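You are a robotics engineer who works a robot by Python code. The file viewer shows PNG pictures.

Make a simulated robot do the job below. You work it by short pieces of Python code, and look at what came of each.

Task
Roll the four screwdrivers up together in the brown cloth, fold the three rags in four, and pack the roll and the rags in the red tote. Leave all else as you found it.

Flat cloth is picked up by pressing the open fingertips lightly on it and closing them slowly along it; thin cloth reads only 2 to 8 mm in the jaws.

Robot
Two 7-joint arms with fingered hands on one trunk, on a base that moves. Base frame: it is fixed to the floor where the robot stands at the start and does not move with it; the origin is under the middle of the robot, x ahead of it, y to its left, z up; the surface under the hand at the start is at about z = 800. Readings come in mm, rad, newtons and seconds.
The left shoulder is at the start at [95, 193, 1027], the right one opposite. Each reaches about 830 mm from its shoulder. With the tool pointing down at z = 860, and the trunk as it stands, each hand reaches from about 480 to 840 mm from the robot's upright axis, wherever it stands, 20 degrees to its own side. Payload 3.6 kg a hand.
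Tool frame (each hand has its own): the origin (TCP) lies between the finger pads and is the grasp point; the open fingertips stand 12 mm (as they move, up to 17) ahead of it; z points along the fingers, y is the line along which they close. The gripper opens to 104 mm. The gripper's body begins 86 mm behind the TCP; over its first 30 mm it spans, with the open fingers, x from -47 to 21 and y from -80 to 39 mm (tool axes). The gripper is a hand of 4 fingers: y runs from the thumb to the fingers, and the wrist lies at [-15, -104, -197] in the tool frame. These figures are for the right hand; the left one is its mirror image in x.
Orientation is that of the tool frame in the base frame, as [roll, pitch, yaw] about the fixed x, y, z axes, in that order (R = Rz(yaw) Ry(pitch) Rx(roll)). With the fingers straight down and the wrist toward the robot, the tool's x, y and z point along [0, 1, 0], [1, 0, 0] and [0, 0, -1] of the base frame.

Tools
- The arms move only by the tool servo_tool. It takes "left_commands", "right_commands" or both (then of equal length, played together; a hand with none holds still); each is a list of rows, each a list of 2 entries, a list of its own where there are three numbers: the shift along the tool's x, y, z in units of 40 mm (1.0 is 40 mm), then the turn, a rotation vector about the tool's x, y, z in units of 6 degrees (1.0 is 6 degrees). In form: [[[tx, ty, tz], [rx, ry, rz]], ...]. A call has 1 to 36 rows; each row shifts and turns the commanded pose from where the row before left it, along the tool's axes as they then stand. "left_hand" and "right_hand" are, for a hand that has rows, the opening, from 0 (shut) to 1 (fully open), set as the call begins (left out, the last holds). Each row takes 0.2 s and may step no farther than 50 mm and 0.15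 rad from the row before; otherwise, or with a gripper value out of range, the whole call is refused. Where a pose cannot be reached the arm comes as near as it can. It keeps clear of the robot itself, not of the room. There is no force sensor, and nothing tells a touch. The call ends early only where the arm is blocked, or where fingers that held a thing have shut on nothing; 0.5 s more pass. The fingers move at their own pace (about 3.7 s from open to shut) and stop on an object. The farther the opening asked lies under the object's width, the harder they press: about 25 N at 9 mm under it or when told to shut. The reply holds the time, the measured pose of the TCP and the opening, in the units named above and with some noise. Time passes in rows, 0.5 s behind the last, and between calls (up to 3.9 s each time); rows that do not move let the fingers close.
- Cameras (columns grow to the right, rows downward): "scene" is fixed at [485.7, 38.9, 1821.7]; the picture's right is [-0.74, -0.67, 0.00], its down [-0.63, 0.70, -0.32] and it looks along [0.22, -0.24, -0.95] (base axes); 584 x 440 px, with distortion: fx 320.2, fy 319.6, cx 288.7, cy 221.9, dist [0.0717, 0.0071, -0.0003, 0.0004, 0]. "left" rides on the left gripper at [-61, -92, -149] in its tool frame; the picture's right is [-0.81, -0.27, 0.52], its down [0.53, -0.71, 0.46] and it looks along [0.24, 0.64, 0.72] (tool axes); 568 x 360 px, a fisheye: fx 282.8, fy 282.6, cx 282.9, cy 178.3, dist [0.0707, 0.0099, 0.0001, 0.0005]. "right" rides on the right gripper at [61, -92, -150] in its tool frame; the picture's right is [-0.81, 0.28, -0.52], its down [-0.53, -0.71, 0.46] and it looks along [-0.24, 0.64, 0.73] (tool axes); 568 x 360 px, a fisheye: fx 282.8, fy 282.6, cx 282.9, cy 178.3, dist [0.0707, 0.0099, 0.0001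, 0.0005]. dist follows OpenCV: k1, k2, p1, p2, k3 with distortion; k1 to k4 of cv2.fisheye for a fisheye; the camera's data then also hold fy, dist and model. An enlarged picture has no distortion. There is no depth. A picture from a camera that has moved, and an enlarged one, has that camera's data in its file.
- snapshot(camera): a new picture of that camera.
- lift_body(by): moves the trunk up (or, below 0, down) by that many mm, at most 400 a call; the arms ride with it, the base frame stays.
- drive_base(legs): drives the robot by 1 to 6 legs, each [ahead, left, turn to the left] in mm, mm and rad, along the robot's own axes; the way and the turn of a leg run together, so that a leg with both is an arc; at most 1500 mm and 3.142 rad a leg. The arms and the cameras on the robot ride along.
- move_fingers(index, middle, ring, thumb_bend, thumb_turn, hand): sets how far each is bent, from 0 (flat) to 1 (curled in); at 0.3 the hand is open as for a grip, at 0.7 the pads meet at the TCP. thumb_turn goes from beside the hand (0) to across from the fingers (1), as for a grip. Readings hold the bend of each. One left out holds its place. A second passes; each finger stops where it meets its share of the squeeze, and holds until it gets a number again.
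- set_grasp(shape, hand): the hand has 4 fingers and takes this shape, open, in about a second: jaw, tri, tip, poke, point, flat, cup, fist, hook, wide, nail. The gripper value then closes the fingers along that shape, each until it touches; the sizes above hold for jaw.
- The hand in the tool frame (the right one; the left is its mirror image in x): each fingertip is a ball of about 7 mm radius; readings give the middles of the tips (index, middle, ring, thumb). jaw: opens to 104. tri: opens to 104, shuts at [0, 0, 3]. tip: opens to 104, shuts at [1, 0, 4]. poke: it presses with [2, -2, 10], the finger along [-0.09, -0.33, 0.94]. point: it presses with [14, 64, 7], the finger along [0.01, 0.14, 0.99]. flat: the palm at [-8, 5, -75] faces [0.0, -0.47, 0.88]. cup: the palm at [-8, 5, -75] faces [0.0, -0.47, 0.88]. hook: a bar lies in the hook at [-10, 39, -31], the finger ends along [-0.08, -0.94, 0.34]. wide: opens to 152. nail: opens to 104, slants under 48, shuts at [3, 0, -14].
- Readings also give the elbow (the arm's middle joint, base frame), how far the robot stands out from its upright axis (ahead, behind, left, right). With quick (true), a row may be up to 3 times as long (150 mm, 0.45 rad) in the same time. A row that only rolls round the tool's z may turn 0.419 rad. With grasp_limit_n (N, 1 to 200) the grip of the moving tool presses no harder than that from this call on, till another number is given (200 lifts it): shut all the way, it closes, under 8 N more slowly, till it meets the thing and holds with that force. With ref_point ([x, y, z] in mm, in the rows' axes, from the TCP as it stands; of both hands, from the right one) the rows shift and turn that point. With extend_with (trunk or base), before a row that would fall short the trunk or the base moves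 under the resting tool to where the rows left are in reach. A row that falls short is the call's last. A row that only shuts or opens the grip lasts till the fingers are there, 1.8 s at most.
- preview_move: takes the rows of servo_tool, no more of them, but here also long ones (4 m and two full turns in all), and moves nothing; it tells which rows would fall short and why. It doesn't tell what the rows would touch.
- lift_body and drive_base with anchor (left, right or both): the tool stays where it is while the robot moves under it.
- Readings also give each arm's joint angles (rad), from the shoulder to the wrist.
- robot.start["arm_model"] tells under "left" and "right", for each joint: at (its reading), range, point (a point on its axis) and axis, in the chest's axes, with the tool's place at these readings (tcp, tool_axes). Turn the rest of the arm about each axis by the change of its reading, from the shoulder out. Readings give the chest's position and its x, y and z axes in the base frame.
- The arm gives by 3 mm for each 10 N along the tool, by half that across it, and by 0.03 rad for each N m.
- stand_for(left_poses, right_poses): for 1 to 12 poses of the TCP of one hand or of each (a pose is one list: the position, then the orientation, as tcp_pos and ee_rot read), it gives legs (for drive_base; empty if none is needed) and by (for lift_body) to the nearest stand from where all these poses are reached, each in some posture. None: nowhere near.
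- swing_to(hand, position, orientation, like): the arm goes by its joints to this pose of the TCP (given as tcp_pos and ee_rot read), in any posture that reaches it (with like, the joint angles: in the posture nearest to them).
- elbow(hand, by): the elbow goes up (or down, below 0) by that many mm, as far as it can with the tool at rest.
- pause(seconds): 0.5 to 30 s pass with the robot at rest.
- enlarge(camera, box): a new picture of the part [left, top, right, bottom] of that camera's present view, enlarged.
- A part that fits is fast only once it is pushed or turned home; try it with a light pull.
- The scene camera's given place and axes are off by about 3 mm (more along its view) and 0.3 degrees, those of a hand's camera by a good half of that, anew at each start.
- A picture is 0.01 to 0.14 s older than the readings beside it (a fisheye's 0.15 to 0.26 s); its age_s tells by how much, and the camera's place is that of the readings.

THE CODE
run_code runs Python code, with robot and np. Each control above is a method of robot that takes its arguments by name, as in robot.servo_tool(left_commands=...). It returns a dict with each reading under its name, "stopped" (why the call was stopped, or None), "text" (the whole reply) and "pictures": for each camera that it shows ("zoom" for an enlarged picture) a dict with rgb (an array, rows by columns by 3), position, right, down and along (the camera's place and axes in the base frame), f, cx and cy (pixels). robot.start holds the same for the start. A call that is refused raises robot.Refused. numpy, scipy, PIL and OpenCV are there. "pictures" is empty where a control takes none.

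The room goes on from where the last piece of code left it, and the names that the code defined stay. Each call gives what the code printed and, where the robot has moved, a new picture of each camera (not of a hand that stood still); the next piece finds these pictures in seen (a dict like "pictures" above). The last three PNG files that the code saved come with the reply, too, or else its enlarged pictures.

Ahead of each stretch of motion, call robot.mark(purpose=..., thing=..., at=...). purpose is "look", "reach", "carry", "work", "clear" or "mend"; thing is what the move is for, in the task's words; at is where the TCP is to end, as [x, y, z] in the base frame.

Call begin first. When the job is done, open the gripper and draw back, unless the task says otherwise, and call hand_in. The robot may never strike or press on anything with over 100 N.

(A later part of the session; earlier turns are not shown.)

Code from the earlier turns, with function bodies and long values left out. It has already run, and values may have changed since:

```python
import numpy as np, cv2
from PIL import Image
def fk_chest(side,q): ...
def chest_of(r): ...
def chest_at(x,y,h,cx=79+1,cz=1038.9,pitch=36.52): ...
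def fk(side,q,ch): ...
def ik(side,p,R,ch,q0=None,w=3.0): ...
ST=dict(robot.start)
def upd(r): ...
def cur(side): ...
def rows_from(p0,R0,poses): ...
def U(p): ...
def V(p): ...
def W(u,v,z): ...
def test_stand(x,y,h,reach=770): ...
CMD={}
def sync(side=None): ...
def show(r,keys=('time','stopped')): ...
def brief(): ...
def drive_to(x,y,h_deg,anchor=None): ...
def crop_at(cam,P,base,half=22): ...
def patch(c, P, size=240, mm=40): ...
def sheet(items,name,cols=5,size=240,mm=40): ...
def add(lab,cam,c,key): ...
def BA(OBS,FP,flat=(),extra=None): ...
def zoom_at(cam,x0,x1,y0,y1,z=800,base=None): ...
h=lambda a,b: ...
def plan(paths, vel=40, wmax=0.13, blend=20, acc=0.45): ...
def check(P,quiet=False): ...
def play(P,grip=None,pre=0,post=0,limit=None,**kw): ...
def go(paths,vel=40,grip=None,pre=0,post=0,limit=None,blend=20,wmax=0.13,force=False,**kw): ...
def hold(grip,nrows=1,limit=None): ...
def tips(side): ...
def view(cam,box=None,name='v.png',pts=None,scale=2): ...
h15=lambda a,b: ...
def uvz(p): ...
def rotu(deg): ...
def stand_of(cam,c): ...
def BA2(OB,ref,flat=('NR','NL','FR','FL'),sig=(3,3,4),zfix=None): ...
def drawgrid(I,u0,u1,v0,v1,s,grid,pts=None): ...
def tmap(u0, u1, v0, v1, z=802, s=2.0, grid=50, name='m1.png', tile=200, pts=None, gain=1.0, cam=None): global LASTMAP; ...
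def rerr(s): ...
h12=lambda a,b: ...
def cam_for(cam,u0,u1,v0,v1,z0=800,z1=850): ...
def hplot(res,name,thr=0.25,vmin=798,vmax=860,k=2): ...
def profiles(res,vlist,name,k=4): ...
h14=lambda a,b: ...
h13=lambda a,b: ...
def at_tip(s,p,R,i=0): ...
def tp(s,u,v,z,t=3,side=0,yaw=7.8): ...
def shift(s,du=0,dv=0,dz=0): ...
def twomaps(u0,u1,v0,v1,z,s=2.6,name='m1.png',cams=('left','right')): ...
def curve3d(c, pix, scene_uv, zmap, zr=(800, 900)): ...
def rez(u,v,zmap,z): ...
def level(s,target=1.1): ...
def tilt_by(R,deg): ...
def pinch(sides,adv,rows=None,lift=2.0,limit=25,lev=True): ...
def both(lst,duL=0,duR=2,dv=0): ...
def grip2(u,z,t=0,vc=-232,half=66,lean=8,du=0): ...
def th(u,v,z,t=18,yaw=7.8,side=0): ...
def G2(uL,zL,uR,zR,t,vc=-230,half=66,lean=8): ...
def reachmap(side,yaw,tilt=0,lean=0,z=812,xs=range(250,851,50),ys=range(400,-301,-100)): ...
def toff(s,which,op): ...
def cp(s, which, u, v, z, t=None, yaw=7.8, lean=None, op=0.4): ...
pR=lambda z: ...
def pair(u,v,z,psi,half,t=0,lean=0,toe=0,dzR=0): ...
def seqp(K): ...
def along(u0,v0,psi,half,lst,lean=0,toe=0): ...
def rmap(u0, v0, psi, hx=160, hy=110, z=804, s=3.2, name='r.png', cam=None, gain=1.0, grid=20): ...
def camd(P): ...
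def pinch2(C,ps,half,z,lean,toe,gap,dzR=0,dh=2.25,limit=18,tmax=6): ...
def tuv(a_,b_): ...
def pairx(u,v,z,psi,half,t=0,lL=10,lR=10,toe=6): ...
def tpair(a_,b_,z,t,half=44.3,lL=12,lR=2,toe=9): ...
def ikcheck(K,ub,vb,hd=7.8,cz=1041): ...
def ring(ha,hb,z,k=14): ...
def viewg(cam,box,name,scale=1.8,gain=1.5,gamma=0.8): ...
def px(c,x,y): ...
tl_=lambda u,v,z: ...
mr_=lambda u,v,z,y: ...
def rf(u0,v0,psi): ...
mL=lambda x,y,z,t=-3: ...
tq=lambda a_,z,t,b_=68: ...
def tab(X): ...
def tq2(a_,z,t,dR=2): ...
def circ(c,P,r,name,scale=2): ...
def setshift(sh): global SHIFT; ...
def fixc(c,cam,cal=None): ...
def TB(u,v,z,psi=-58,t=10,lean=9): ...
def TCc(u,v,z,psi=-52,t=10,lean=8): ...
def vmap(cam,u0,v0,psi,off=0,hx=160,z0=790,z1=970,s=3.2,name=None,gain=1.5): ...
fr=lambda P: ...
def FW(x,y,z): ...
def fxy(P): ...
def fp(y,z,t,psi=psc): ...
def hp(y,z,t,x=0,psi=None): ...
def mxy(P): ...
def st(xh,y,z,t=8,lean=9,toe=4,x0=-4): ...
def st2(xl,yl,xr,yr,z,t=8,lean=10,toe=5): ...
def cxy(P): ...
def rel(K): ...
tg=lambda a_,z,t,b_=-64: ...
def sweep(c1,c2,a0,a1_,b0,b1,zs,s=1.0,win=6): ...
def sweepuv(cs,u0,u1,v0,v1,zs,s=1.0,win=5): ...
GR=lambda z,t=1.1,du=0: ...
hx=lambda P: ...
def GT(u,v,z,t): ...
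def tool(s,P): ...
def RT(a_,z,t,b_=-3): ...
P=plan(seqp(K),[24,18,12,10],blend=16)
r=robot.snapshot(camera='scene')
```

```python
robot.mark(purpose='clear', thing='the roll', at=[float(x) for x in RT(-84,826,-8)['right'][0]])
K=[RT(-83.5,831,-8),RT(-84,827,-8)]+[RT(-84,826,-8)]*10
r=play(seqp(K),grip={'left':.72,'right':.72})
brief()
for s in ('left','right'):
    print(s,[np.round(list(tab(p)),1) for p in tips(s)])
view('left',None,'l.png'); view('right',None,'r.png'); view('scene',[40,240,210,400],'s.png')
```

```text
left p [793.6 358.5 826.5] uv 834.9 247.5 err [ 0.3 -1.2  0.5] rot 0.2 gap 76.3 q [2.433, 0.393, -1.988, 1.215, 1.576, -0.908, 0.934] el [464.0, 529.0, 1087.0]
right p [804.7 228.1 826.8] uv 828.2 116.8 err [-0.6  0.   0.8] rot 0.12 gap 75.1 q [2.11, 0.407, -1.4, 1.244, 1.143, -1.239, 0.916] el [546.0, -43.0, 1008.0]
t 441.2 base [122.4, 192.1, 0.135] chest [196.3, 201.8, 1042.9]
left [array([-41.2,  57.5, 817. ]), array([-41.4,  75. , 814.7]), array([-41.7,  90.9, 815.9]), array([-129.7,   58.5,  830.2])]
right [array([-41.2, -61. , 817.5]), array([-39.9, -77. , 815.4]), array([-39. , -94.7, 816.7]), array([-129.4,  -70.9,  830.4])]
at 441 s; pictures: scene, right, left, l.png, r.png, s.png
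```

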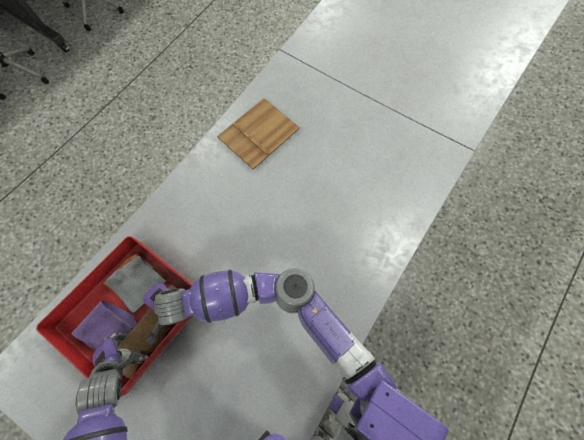

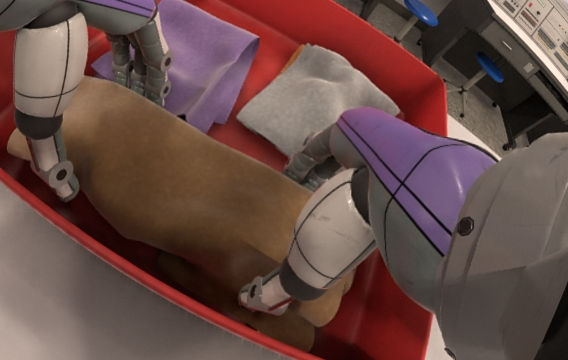

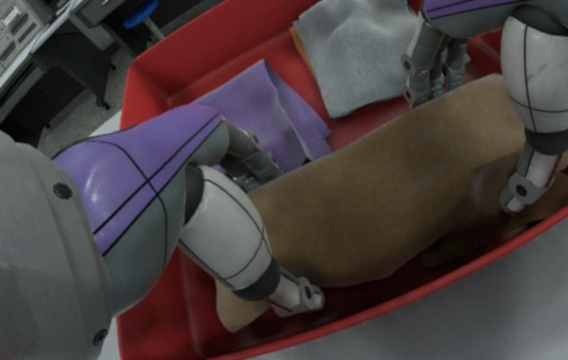

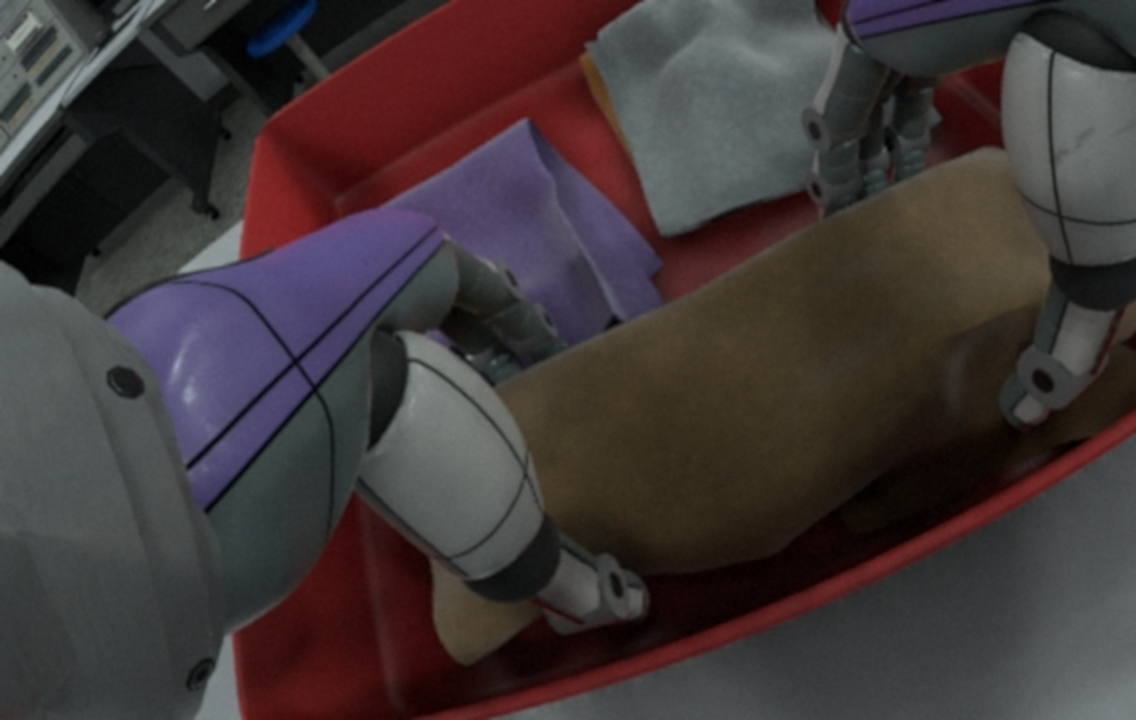

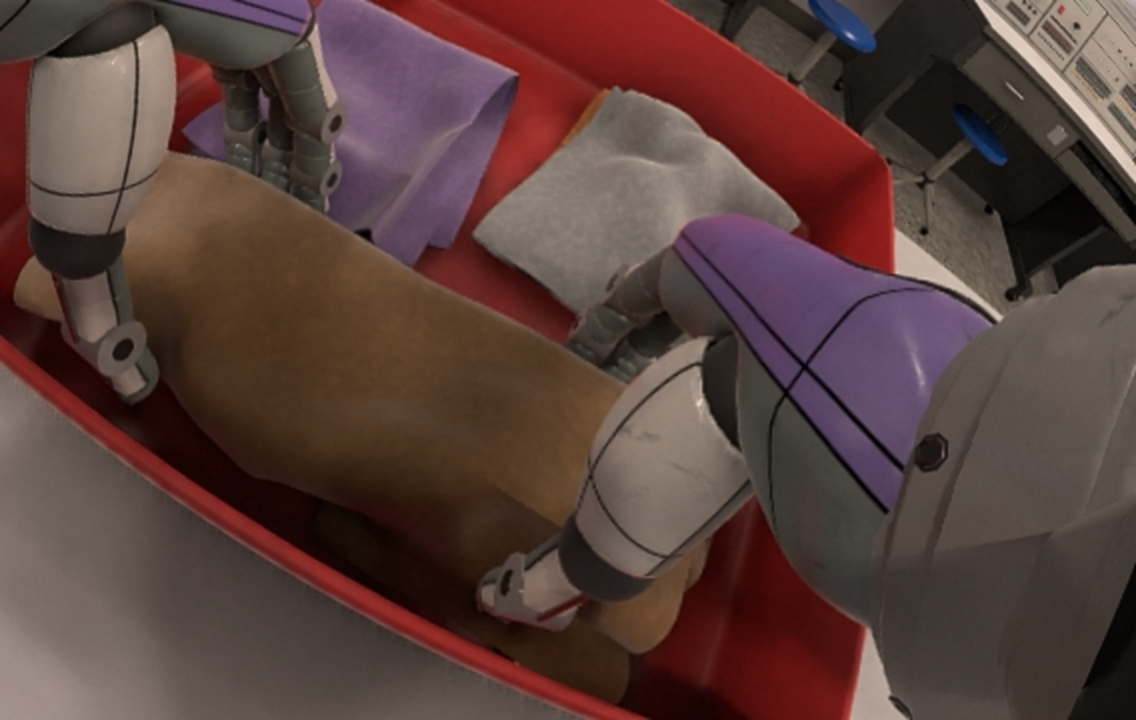

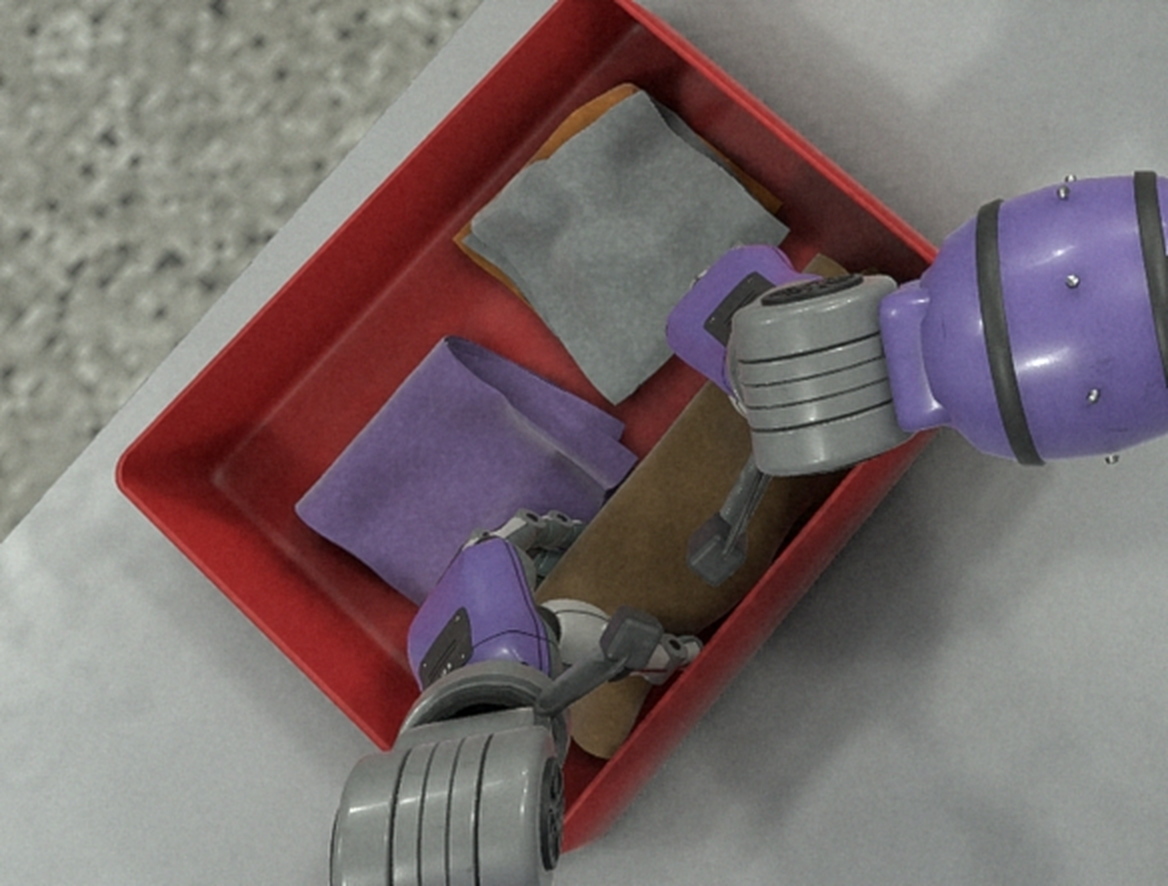

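```python
robot.mark(purpose='clear', thing='the roll', at=[float(x) for x in RT(-84,905,-8)['right'][0]])
K=[RT(-84,z,-8) for z in (831,838,847,858,871,886,905)]
r=play(seqp(K))
brief()
view('left',None,'l.png'); view('right',None,'r.png'); view('scene',[40,240,210,400],'s.png')
```

```text
left p [793.1 358.7 905.1] uv 834.4 247.7 err [-0.2 -1.   0.1] rot 0.17 gap 76.3 q [2.532, 0.394, -1.895, 1.175, 1.653, -1.063, 0.853] el [457.0, 527.0, 1117.0]
right p [804.6 228.1 905.5] uv 828.1 116.8 err [-0.7  0.   0.5] rot 0.09 gap 75.1 q [2.243, 0.386, -1.354, 1.203, 1.232, -1.361, 0.869] el [548.0, -36.0, 1048.0]
t 443.1 base [122.4, 192.1, 0.135] chest [196.5, 201.9, 1042.1]
at 443 s; pictures: scene, right, left, l.png, r.png, s.png
```

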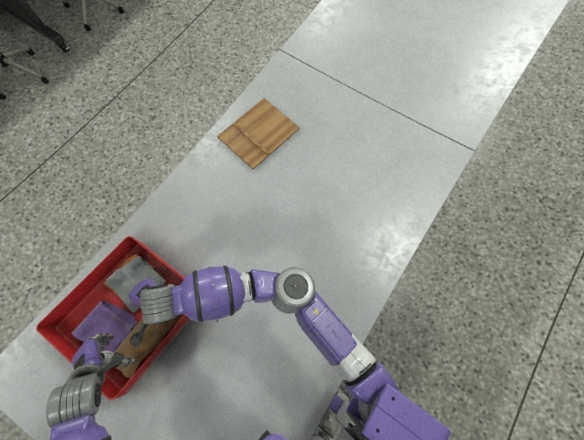

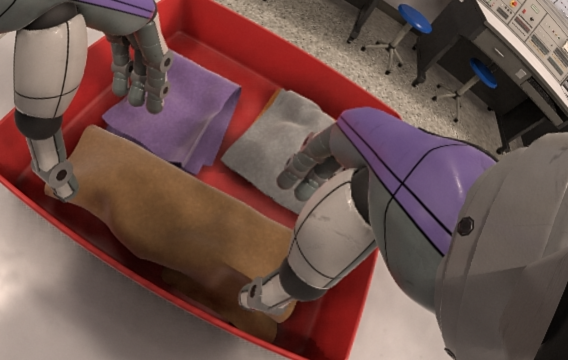

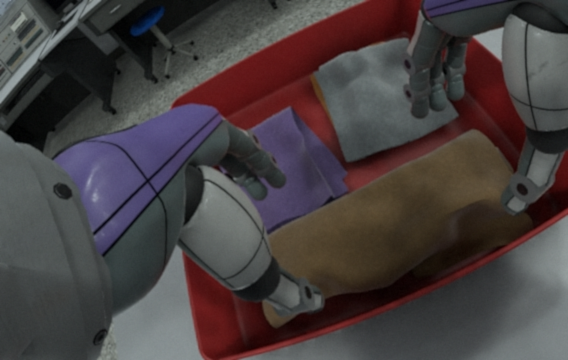

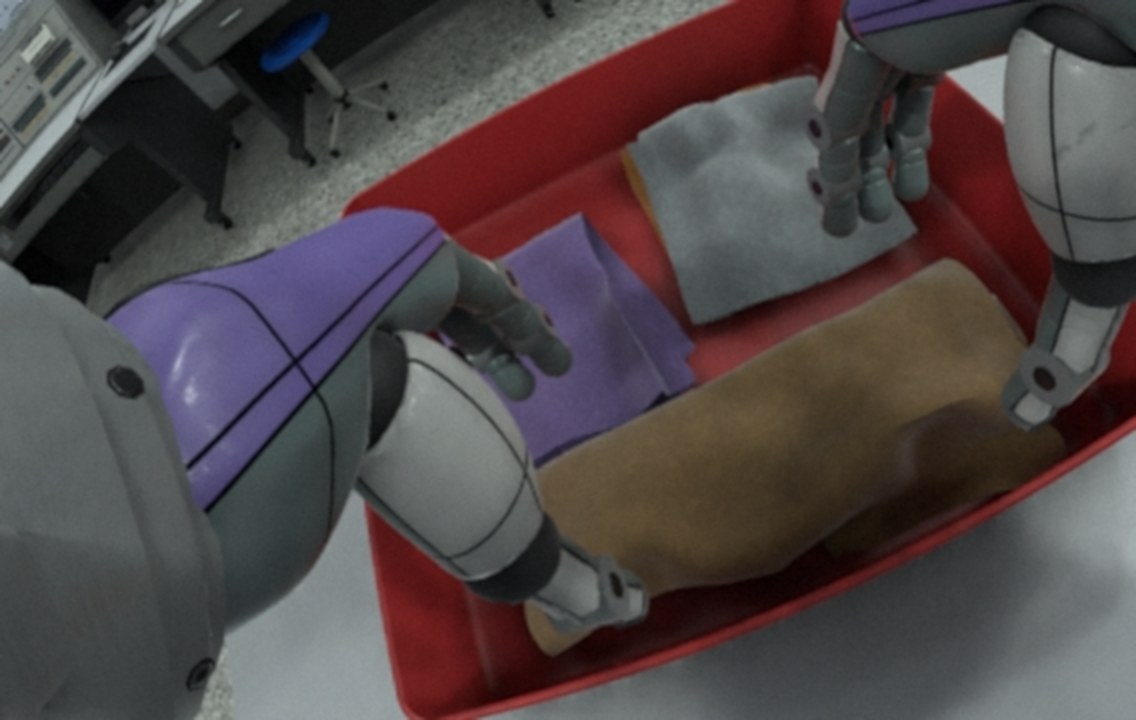

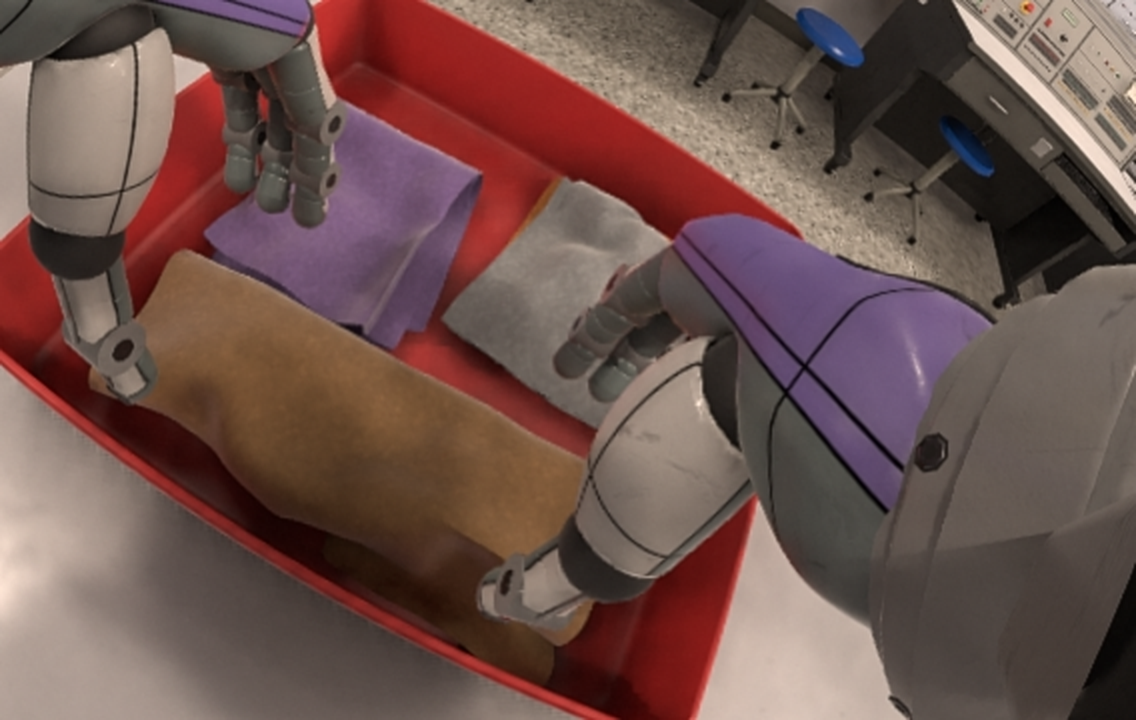

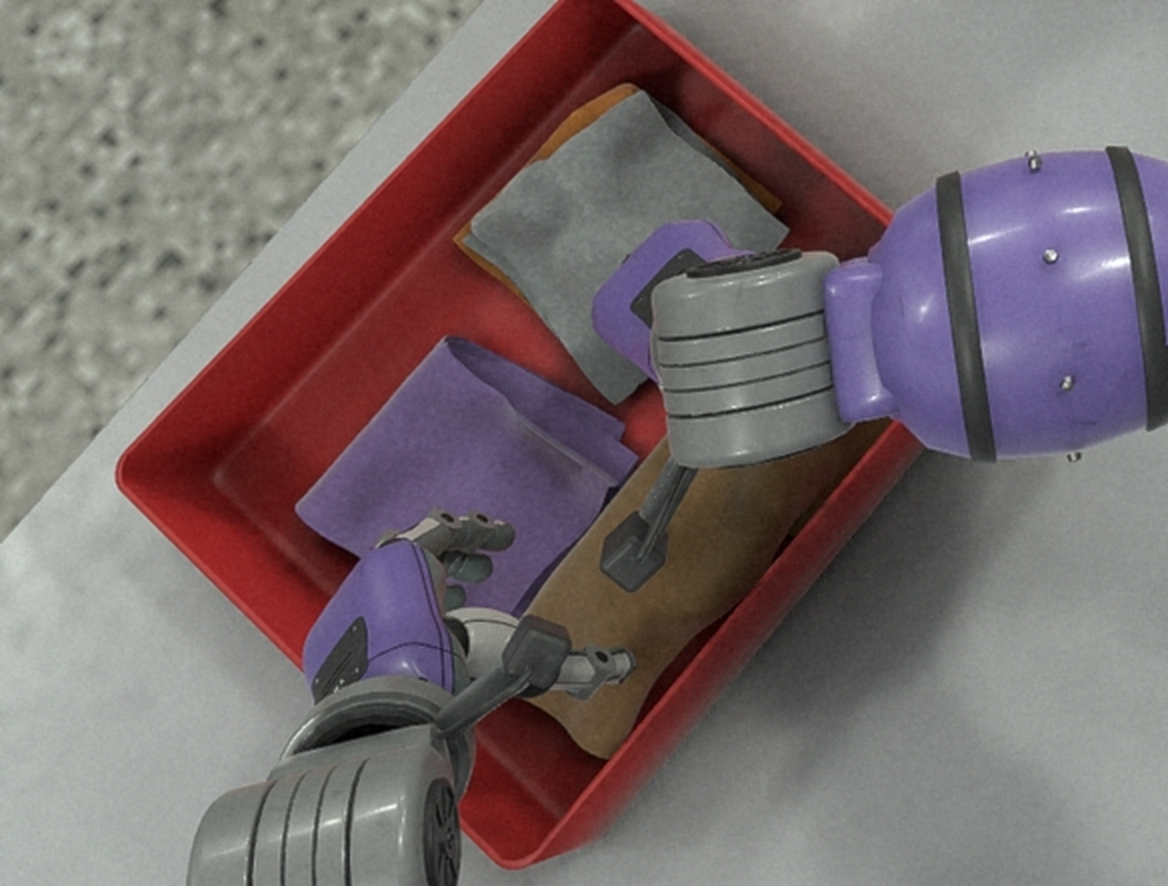

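```python
view('right',[90,100,250,210],'a.png'); view('right',[130,230,330,355],'b.png'); view('left',[380,120,560,290],'c.png')
```

```text
at 443 s; pictures: a.png, b.png, c.png
```

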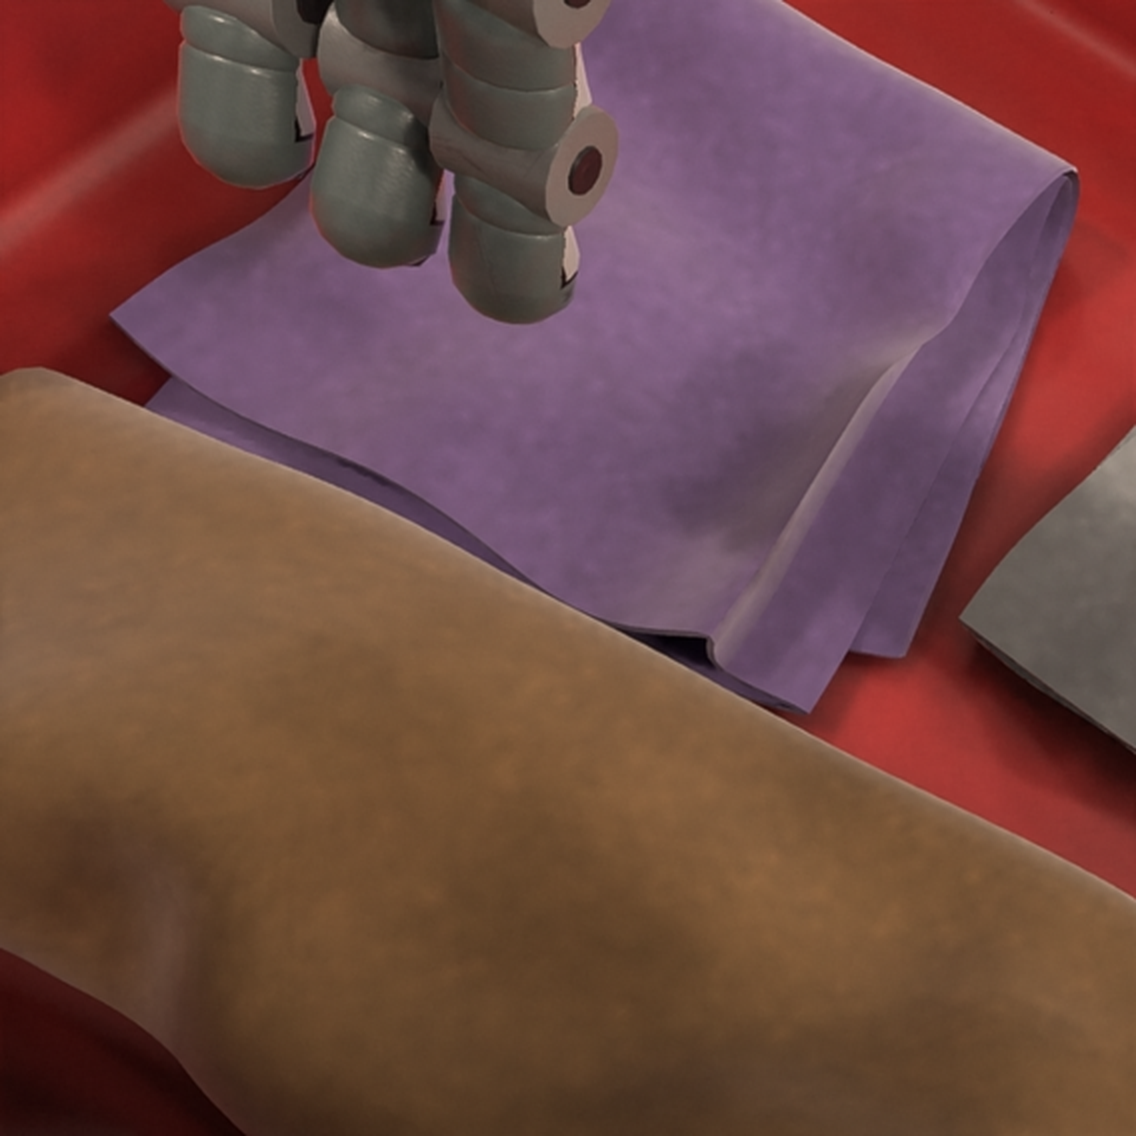

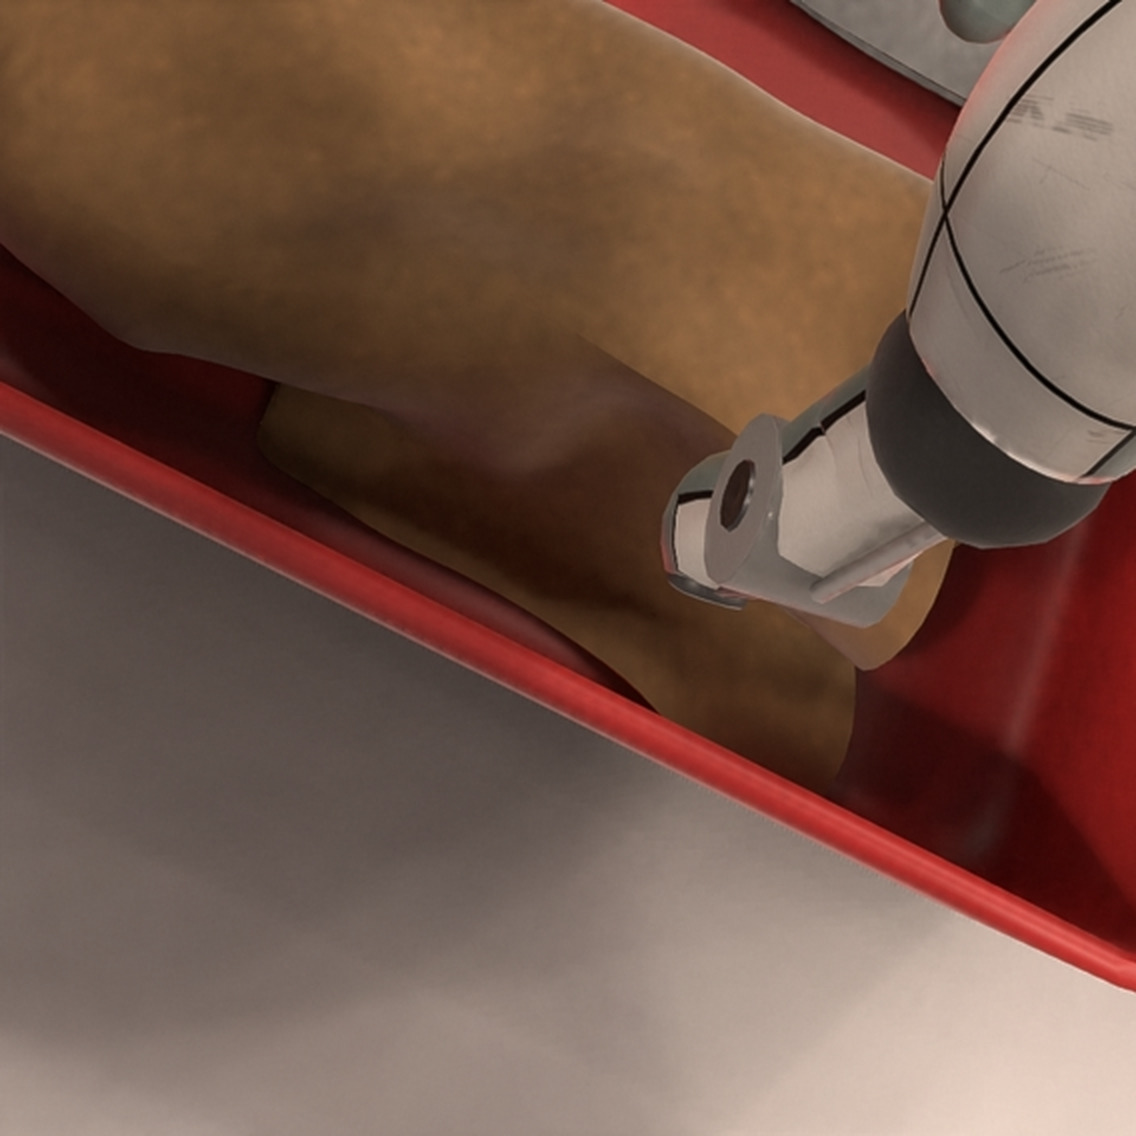

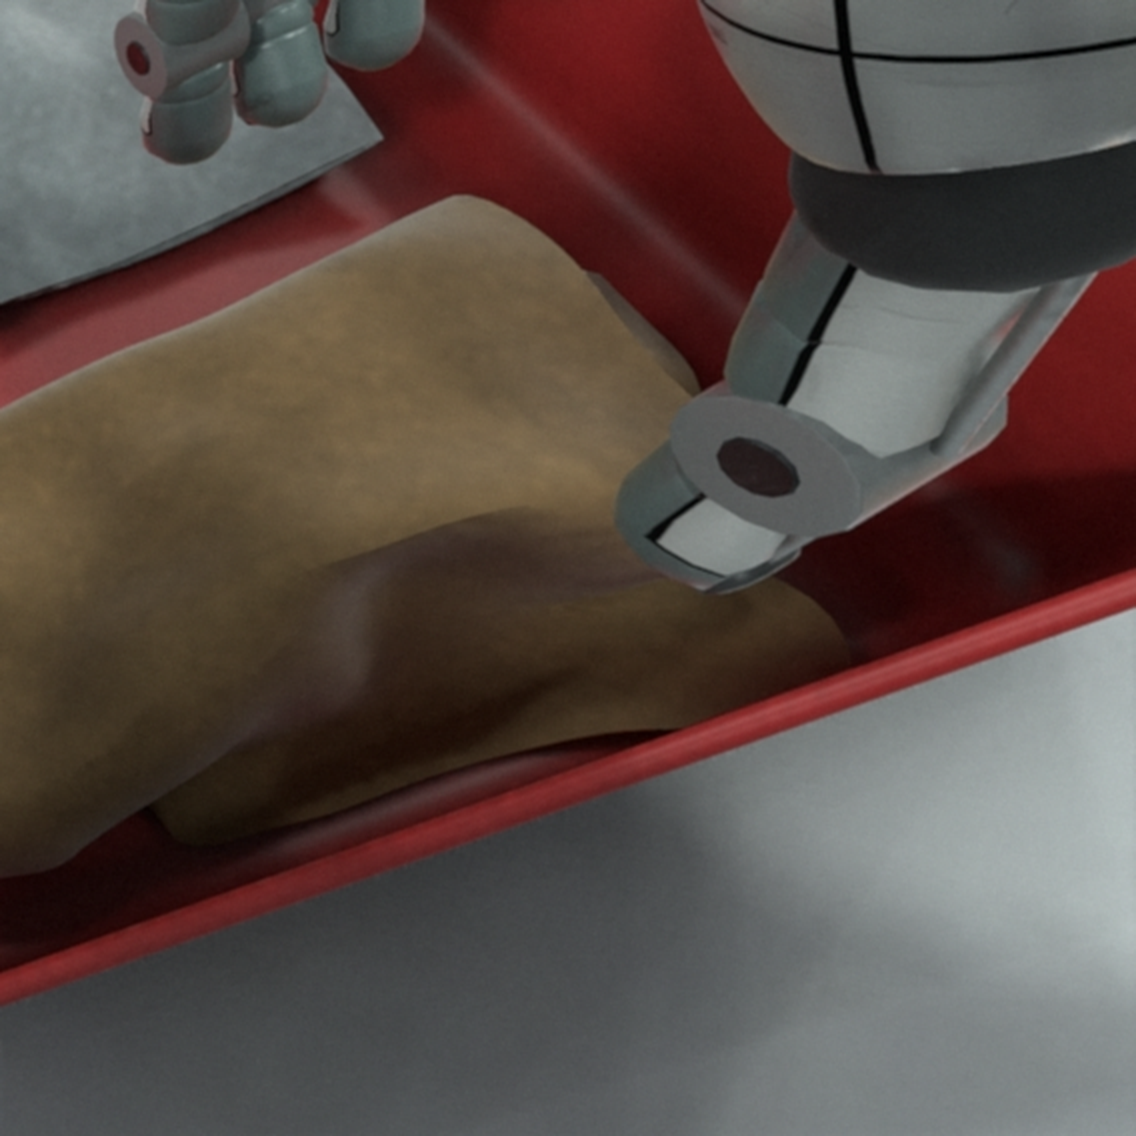

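```python
def ret(f):
    # f 0..1: up first, then back and apart
    P=RT(-84,905,-8); out={}
    e=f*f*(3-2*f)
    for s,sg in (('left',1),('right',-1)):
        p,R=P[s]
        d=W(-175*e,sg*105*e,0)-W(0,0,0)
        out[s]=(p+d+np.array([0,0,70*np.sin(f*np.pi/2)]),R)
    return out
K=[ret(f) for f in np.linspace(0,1,12)[1:]]
P=seqp(K)
r=robot.preview_move(left_commands=rows_from(*CMD['left'],P['left']),right_commands=rows_from(*CMD['right'],P['right']))
print(r['text']); print(K[-1])
```

```text
every row is in reach
left fingertips at the last pose, as now bent (base frame): [[649.0, 439.0, 966.0], [648.0, 455.0, 963.0], [646.0, 472.0, 965.0], [560.0, 433.0, 978.0]]
right fingertips at the last pose, as now bent (base frame): [[688.0, 112.0, 966.0], [691.0, 95.0, 964.0], [693.0, 78.0, 965.0], [600.0, 94.0, 979.0]]
{'left': (array([605.70019888, 439.92955256, 975.        ]), array([[-0.15358474,  0.98110595, -0.1176556 ],
       [ 0.97847726,  0.1343948 , -0.15658959],
       [-0.13781868, -0.1391731 , -0.98063085]])), 'right': (array([646.17043761, 100.27949768, 975.        ]), array([[-0.11520485,  0.98110595, -0.15543151],
       [ 0.98373465,  0.1343948 ,  0.11918131],
       [ 0.13781868, -0.1391731 , -0.98063085]]))}
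at 443 s; pictures: scene
```

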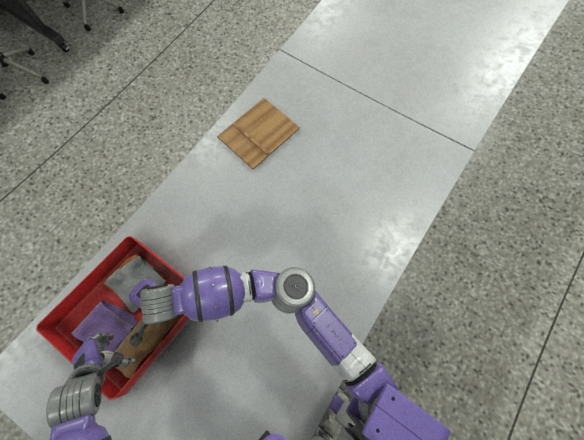

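```python
robot.mark(purpose='clear', thing='the red tote', at=[float(x) for x in K[-1]['right'][0]])
r=play(P,grip={'left':1,'right':1})
brief()
view('left',None,'l.png'); view('right',None,'r.png'); view('scene',[30,230,205,405],'s.png')
```

```text
left p [605.5 438.9 974.9] uv 659.5 352.7 err [-0.2 -1.  -0.1] rot 0.25 gap 95.4 q [2.653, 1.016, -1.616, 1.983, 1.567, -1.4, 1.045] el [322.0, 666.0, 1111.0]
right p [646.  100.  975.9] uv 653.6 11.4 err [-0.2 -0.3  0.9] rot 0.24 gap 98.9 q [2.325, 0.951, -1.197, 2.014, 1.445, -1.613, 1.1] el [470.0, -196.0, 1065.0]
t 445.5 base [122.4, 192.1, 0.135] chest [196.5, 201.9, 1042.1]
at 446 s; pictures: scene, right, left, l.png, r.png, s.png
```

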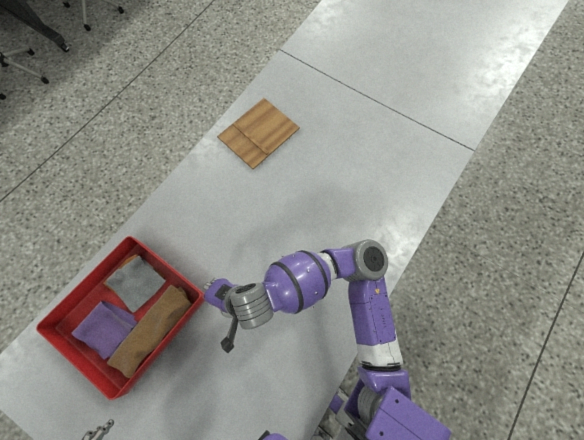

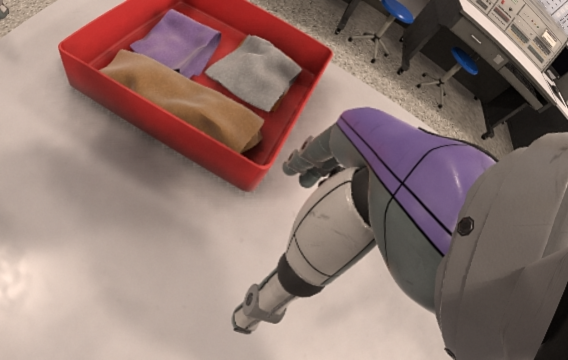

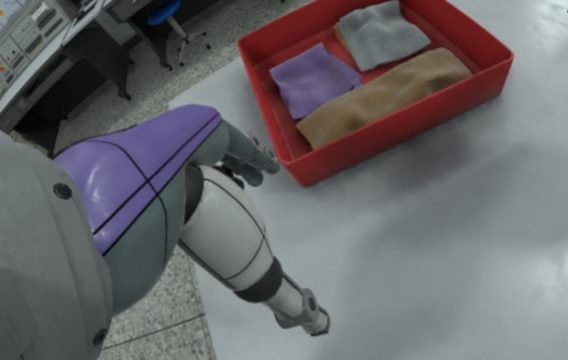

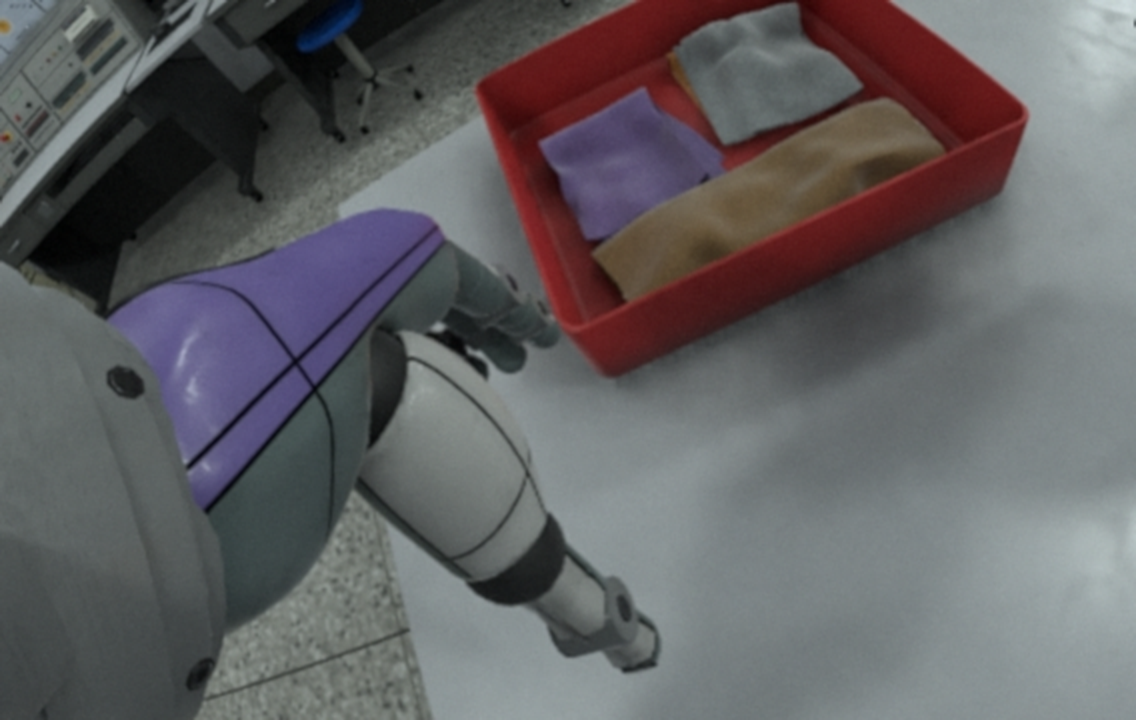

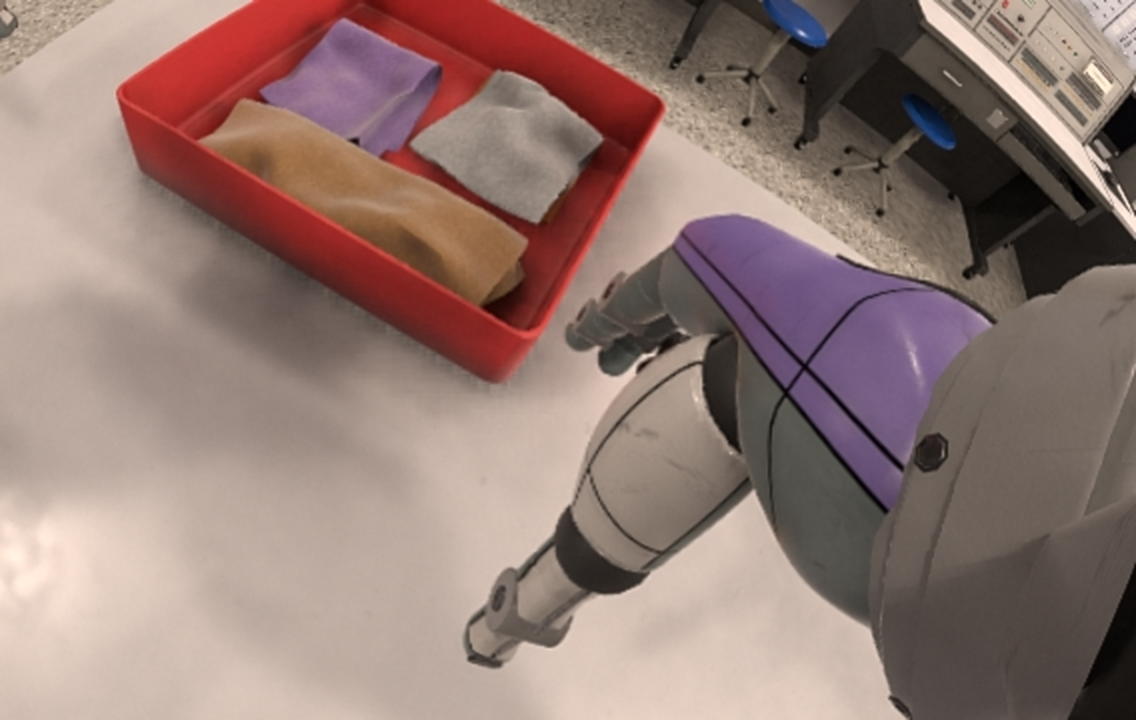

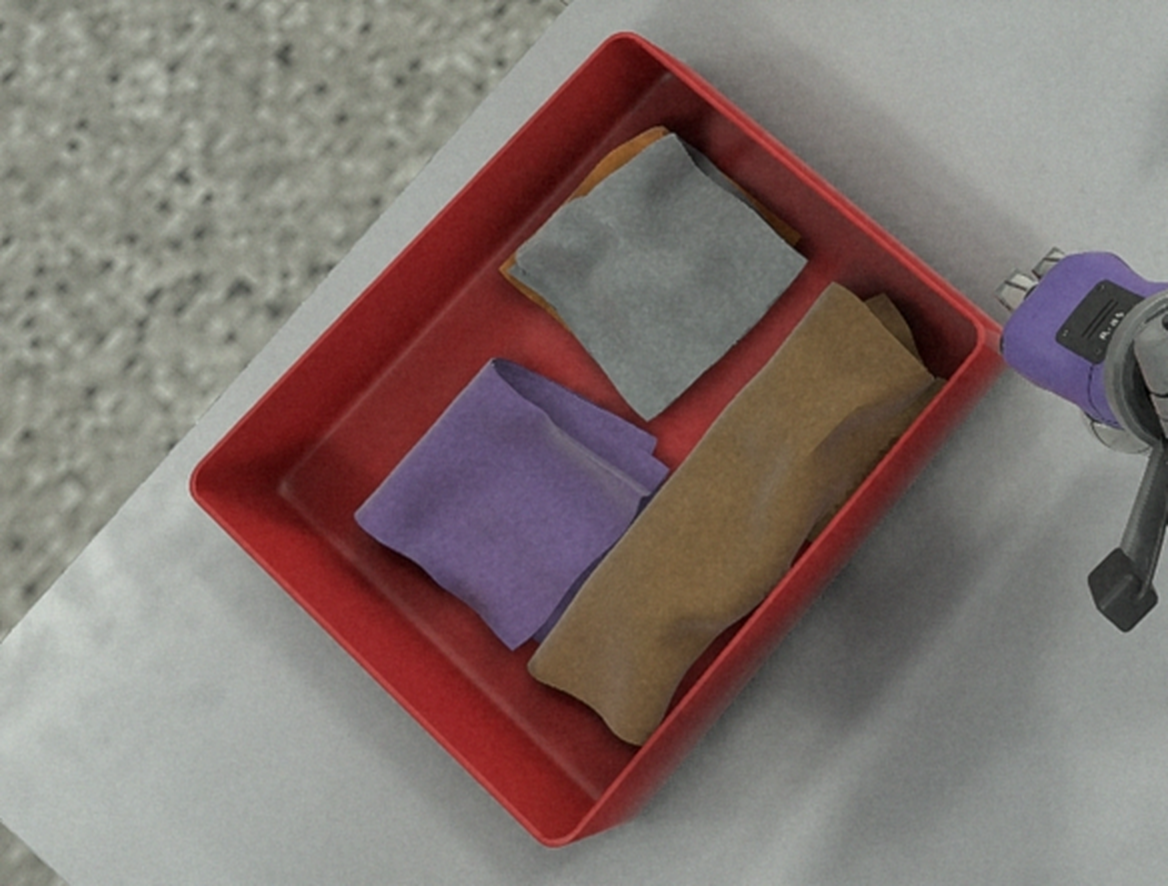

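```python
a0=robot.start['pictures']['scene']['rgb']; a1=robot.snapshot(camera='scene')['pictures']['scene']['rgb']
I=Image.fromarray(np.concatenate([a0,a1],1)); I=I.resize((int(I.width*1.6),int(I.height*1.6)),Image.LANCZOS); I.save('cmp.png')
view('right',[90,35,280,165],'a.png'); view('left',[280,30,490,165],'b.png')
```

```text
at 450 s; pictures: cmp.png, a.png, b.png
```

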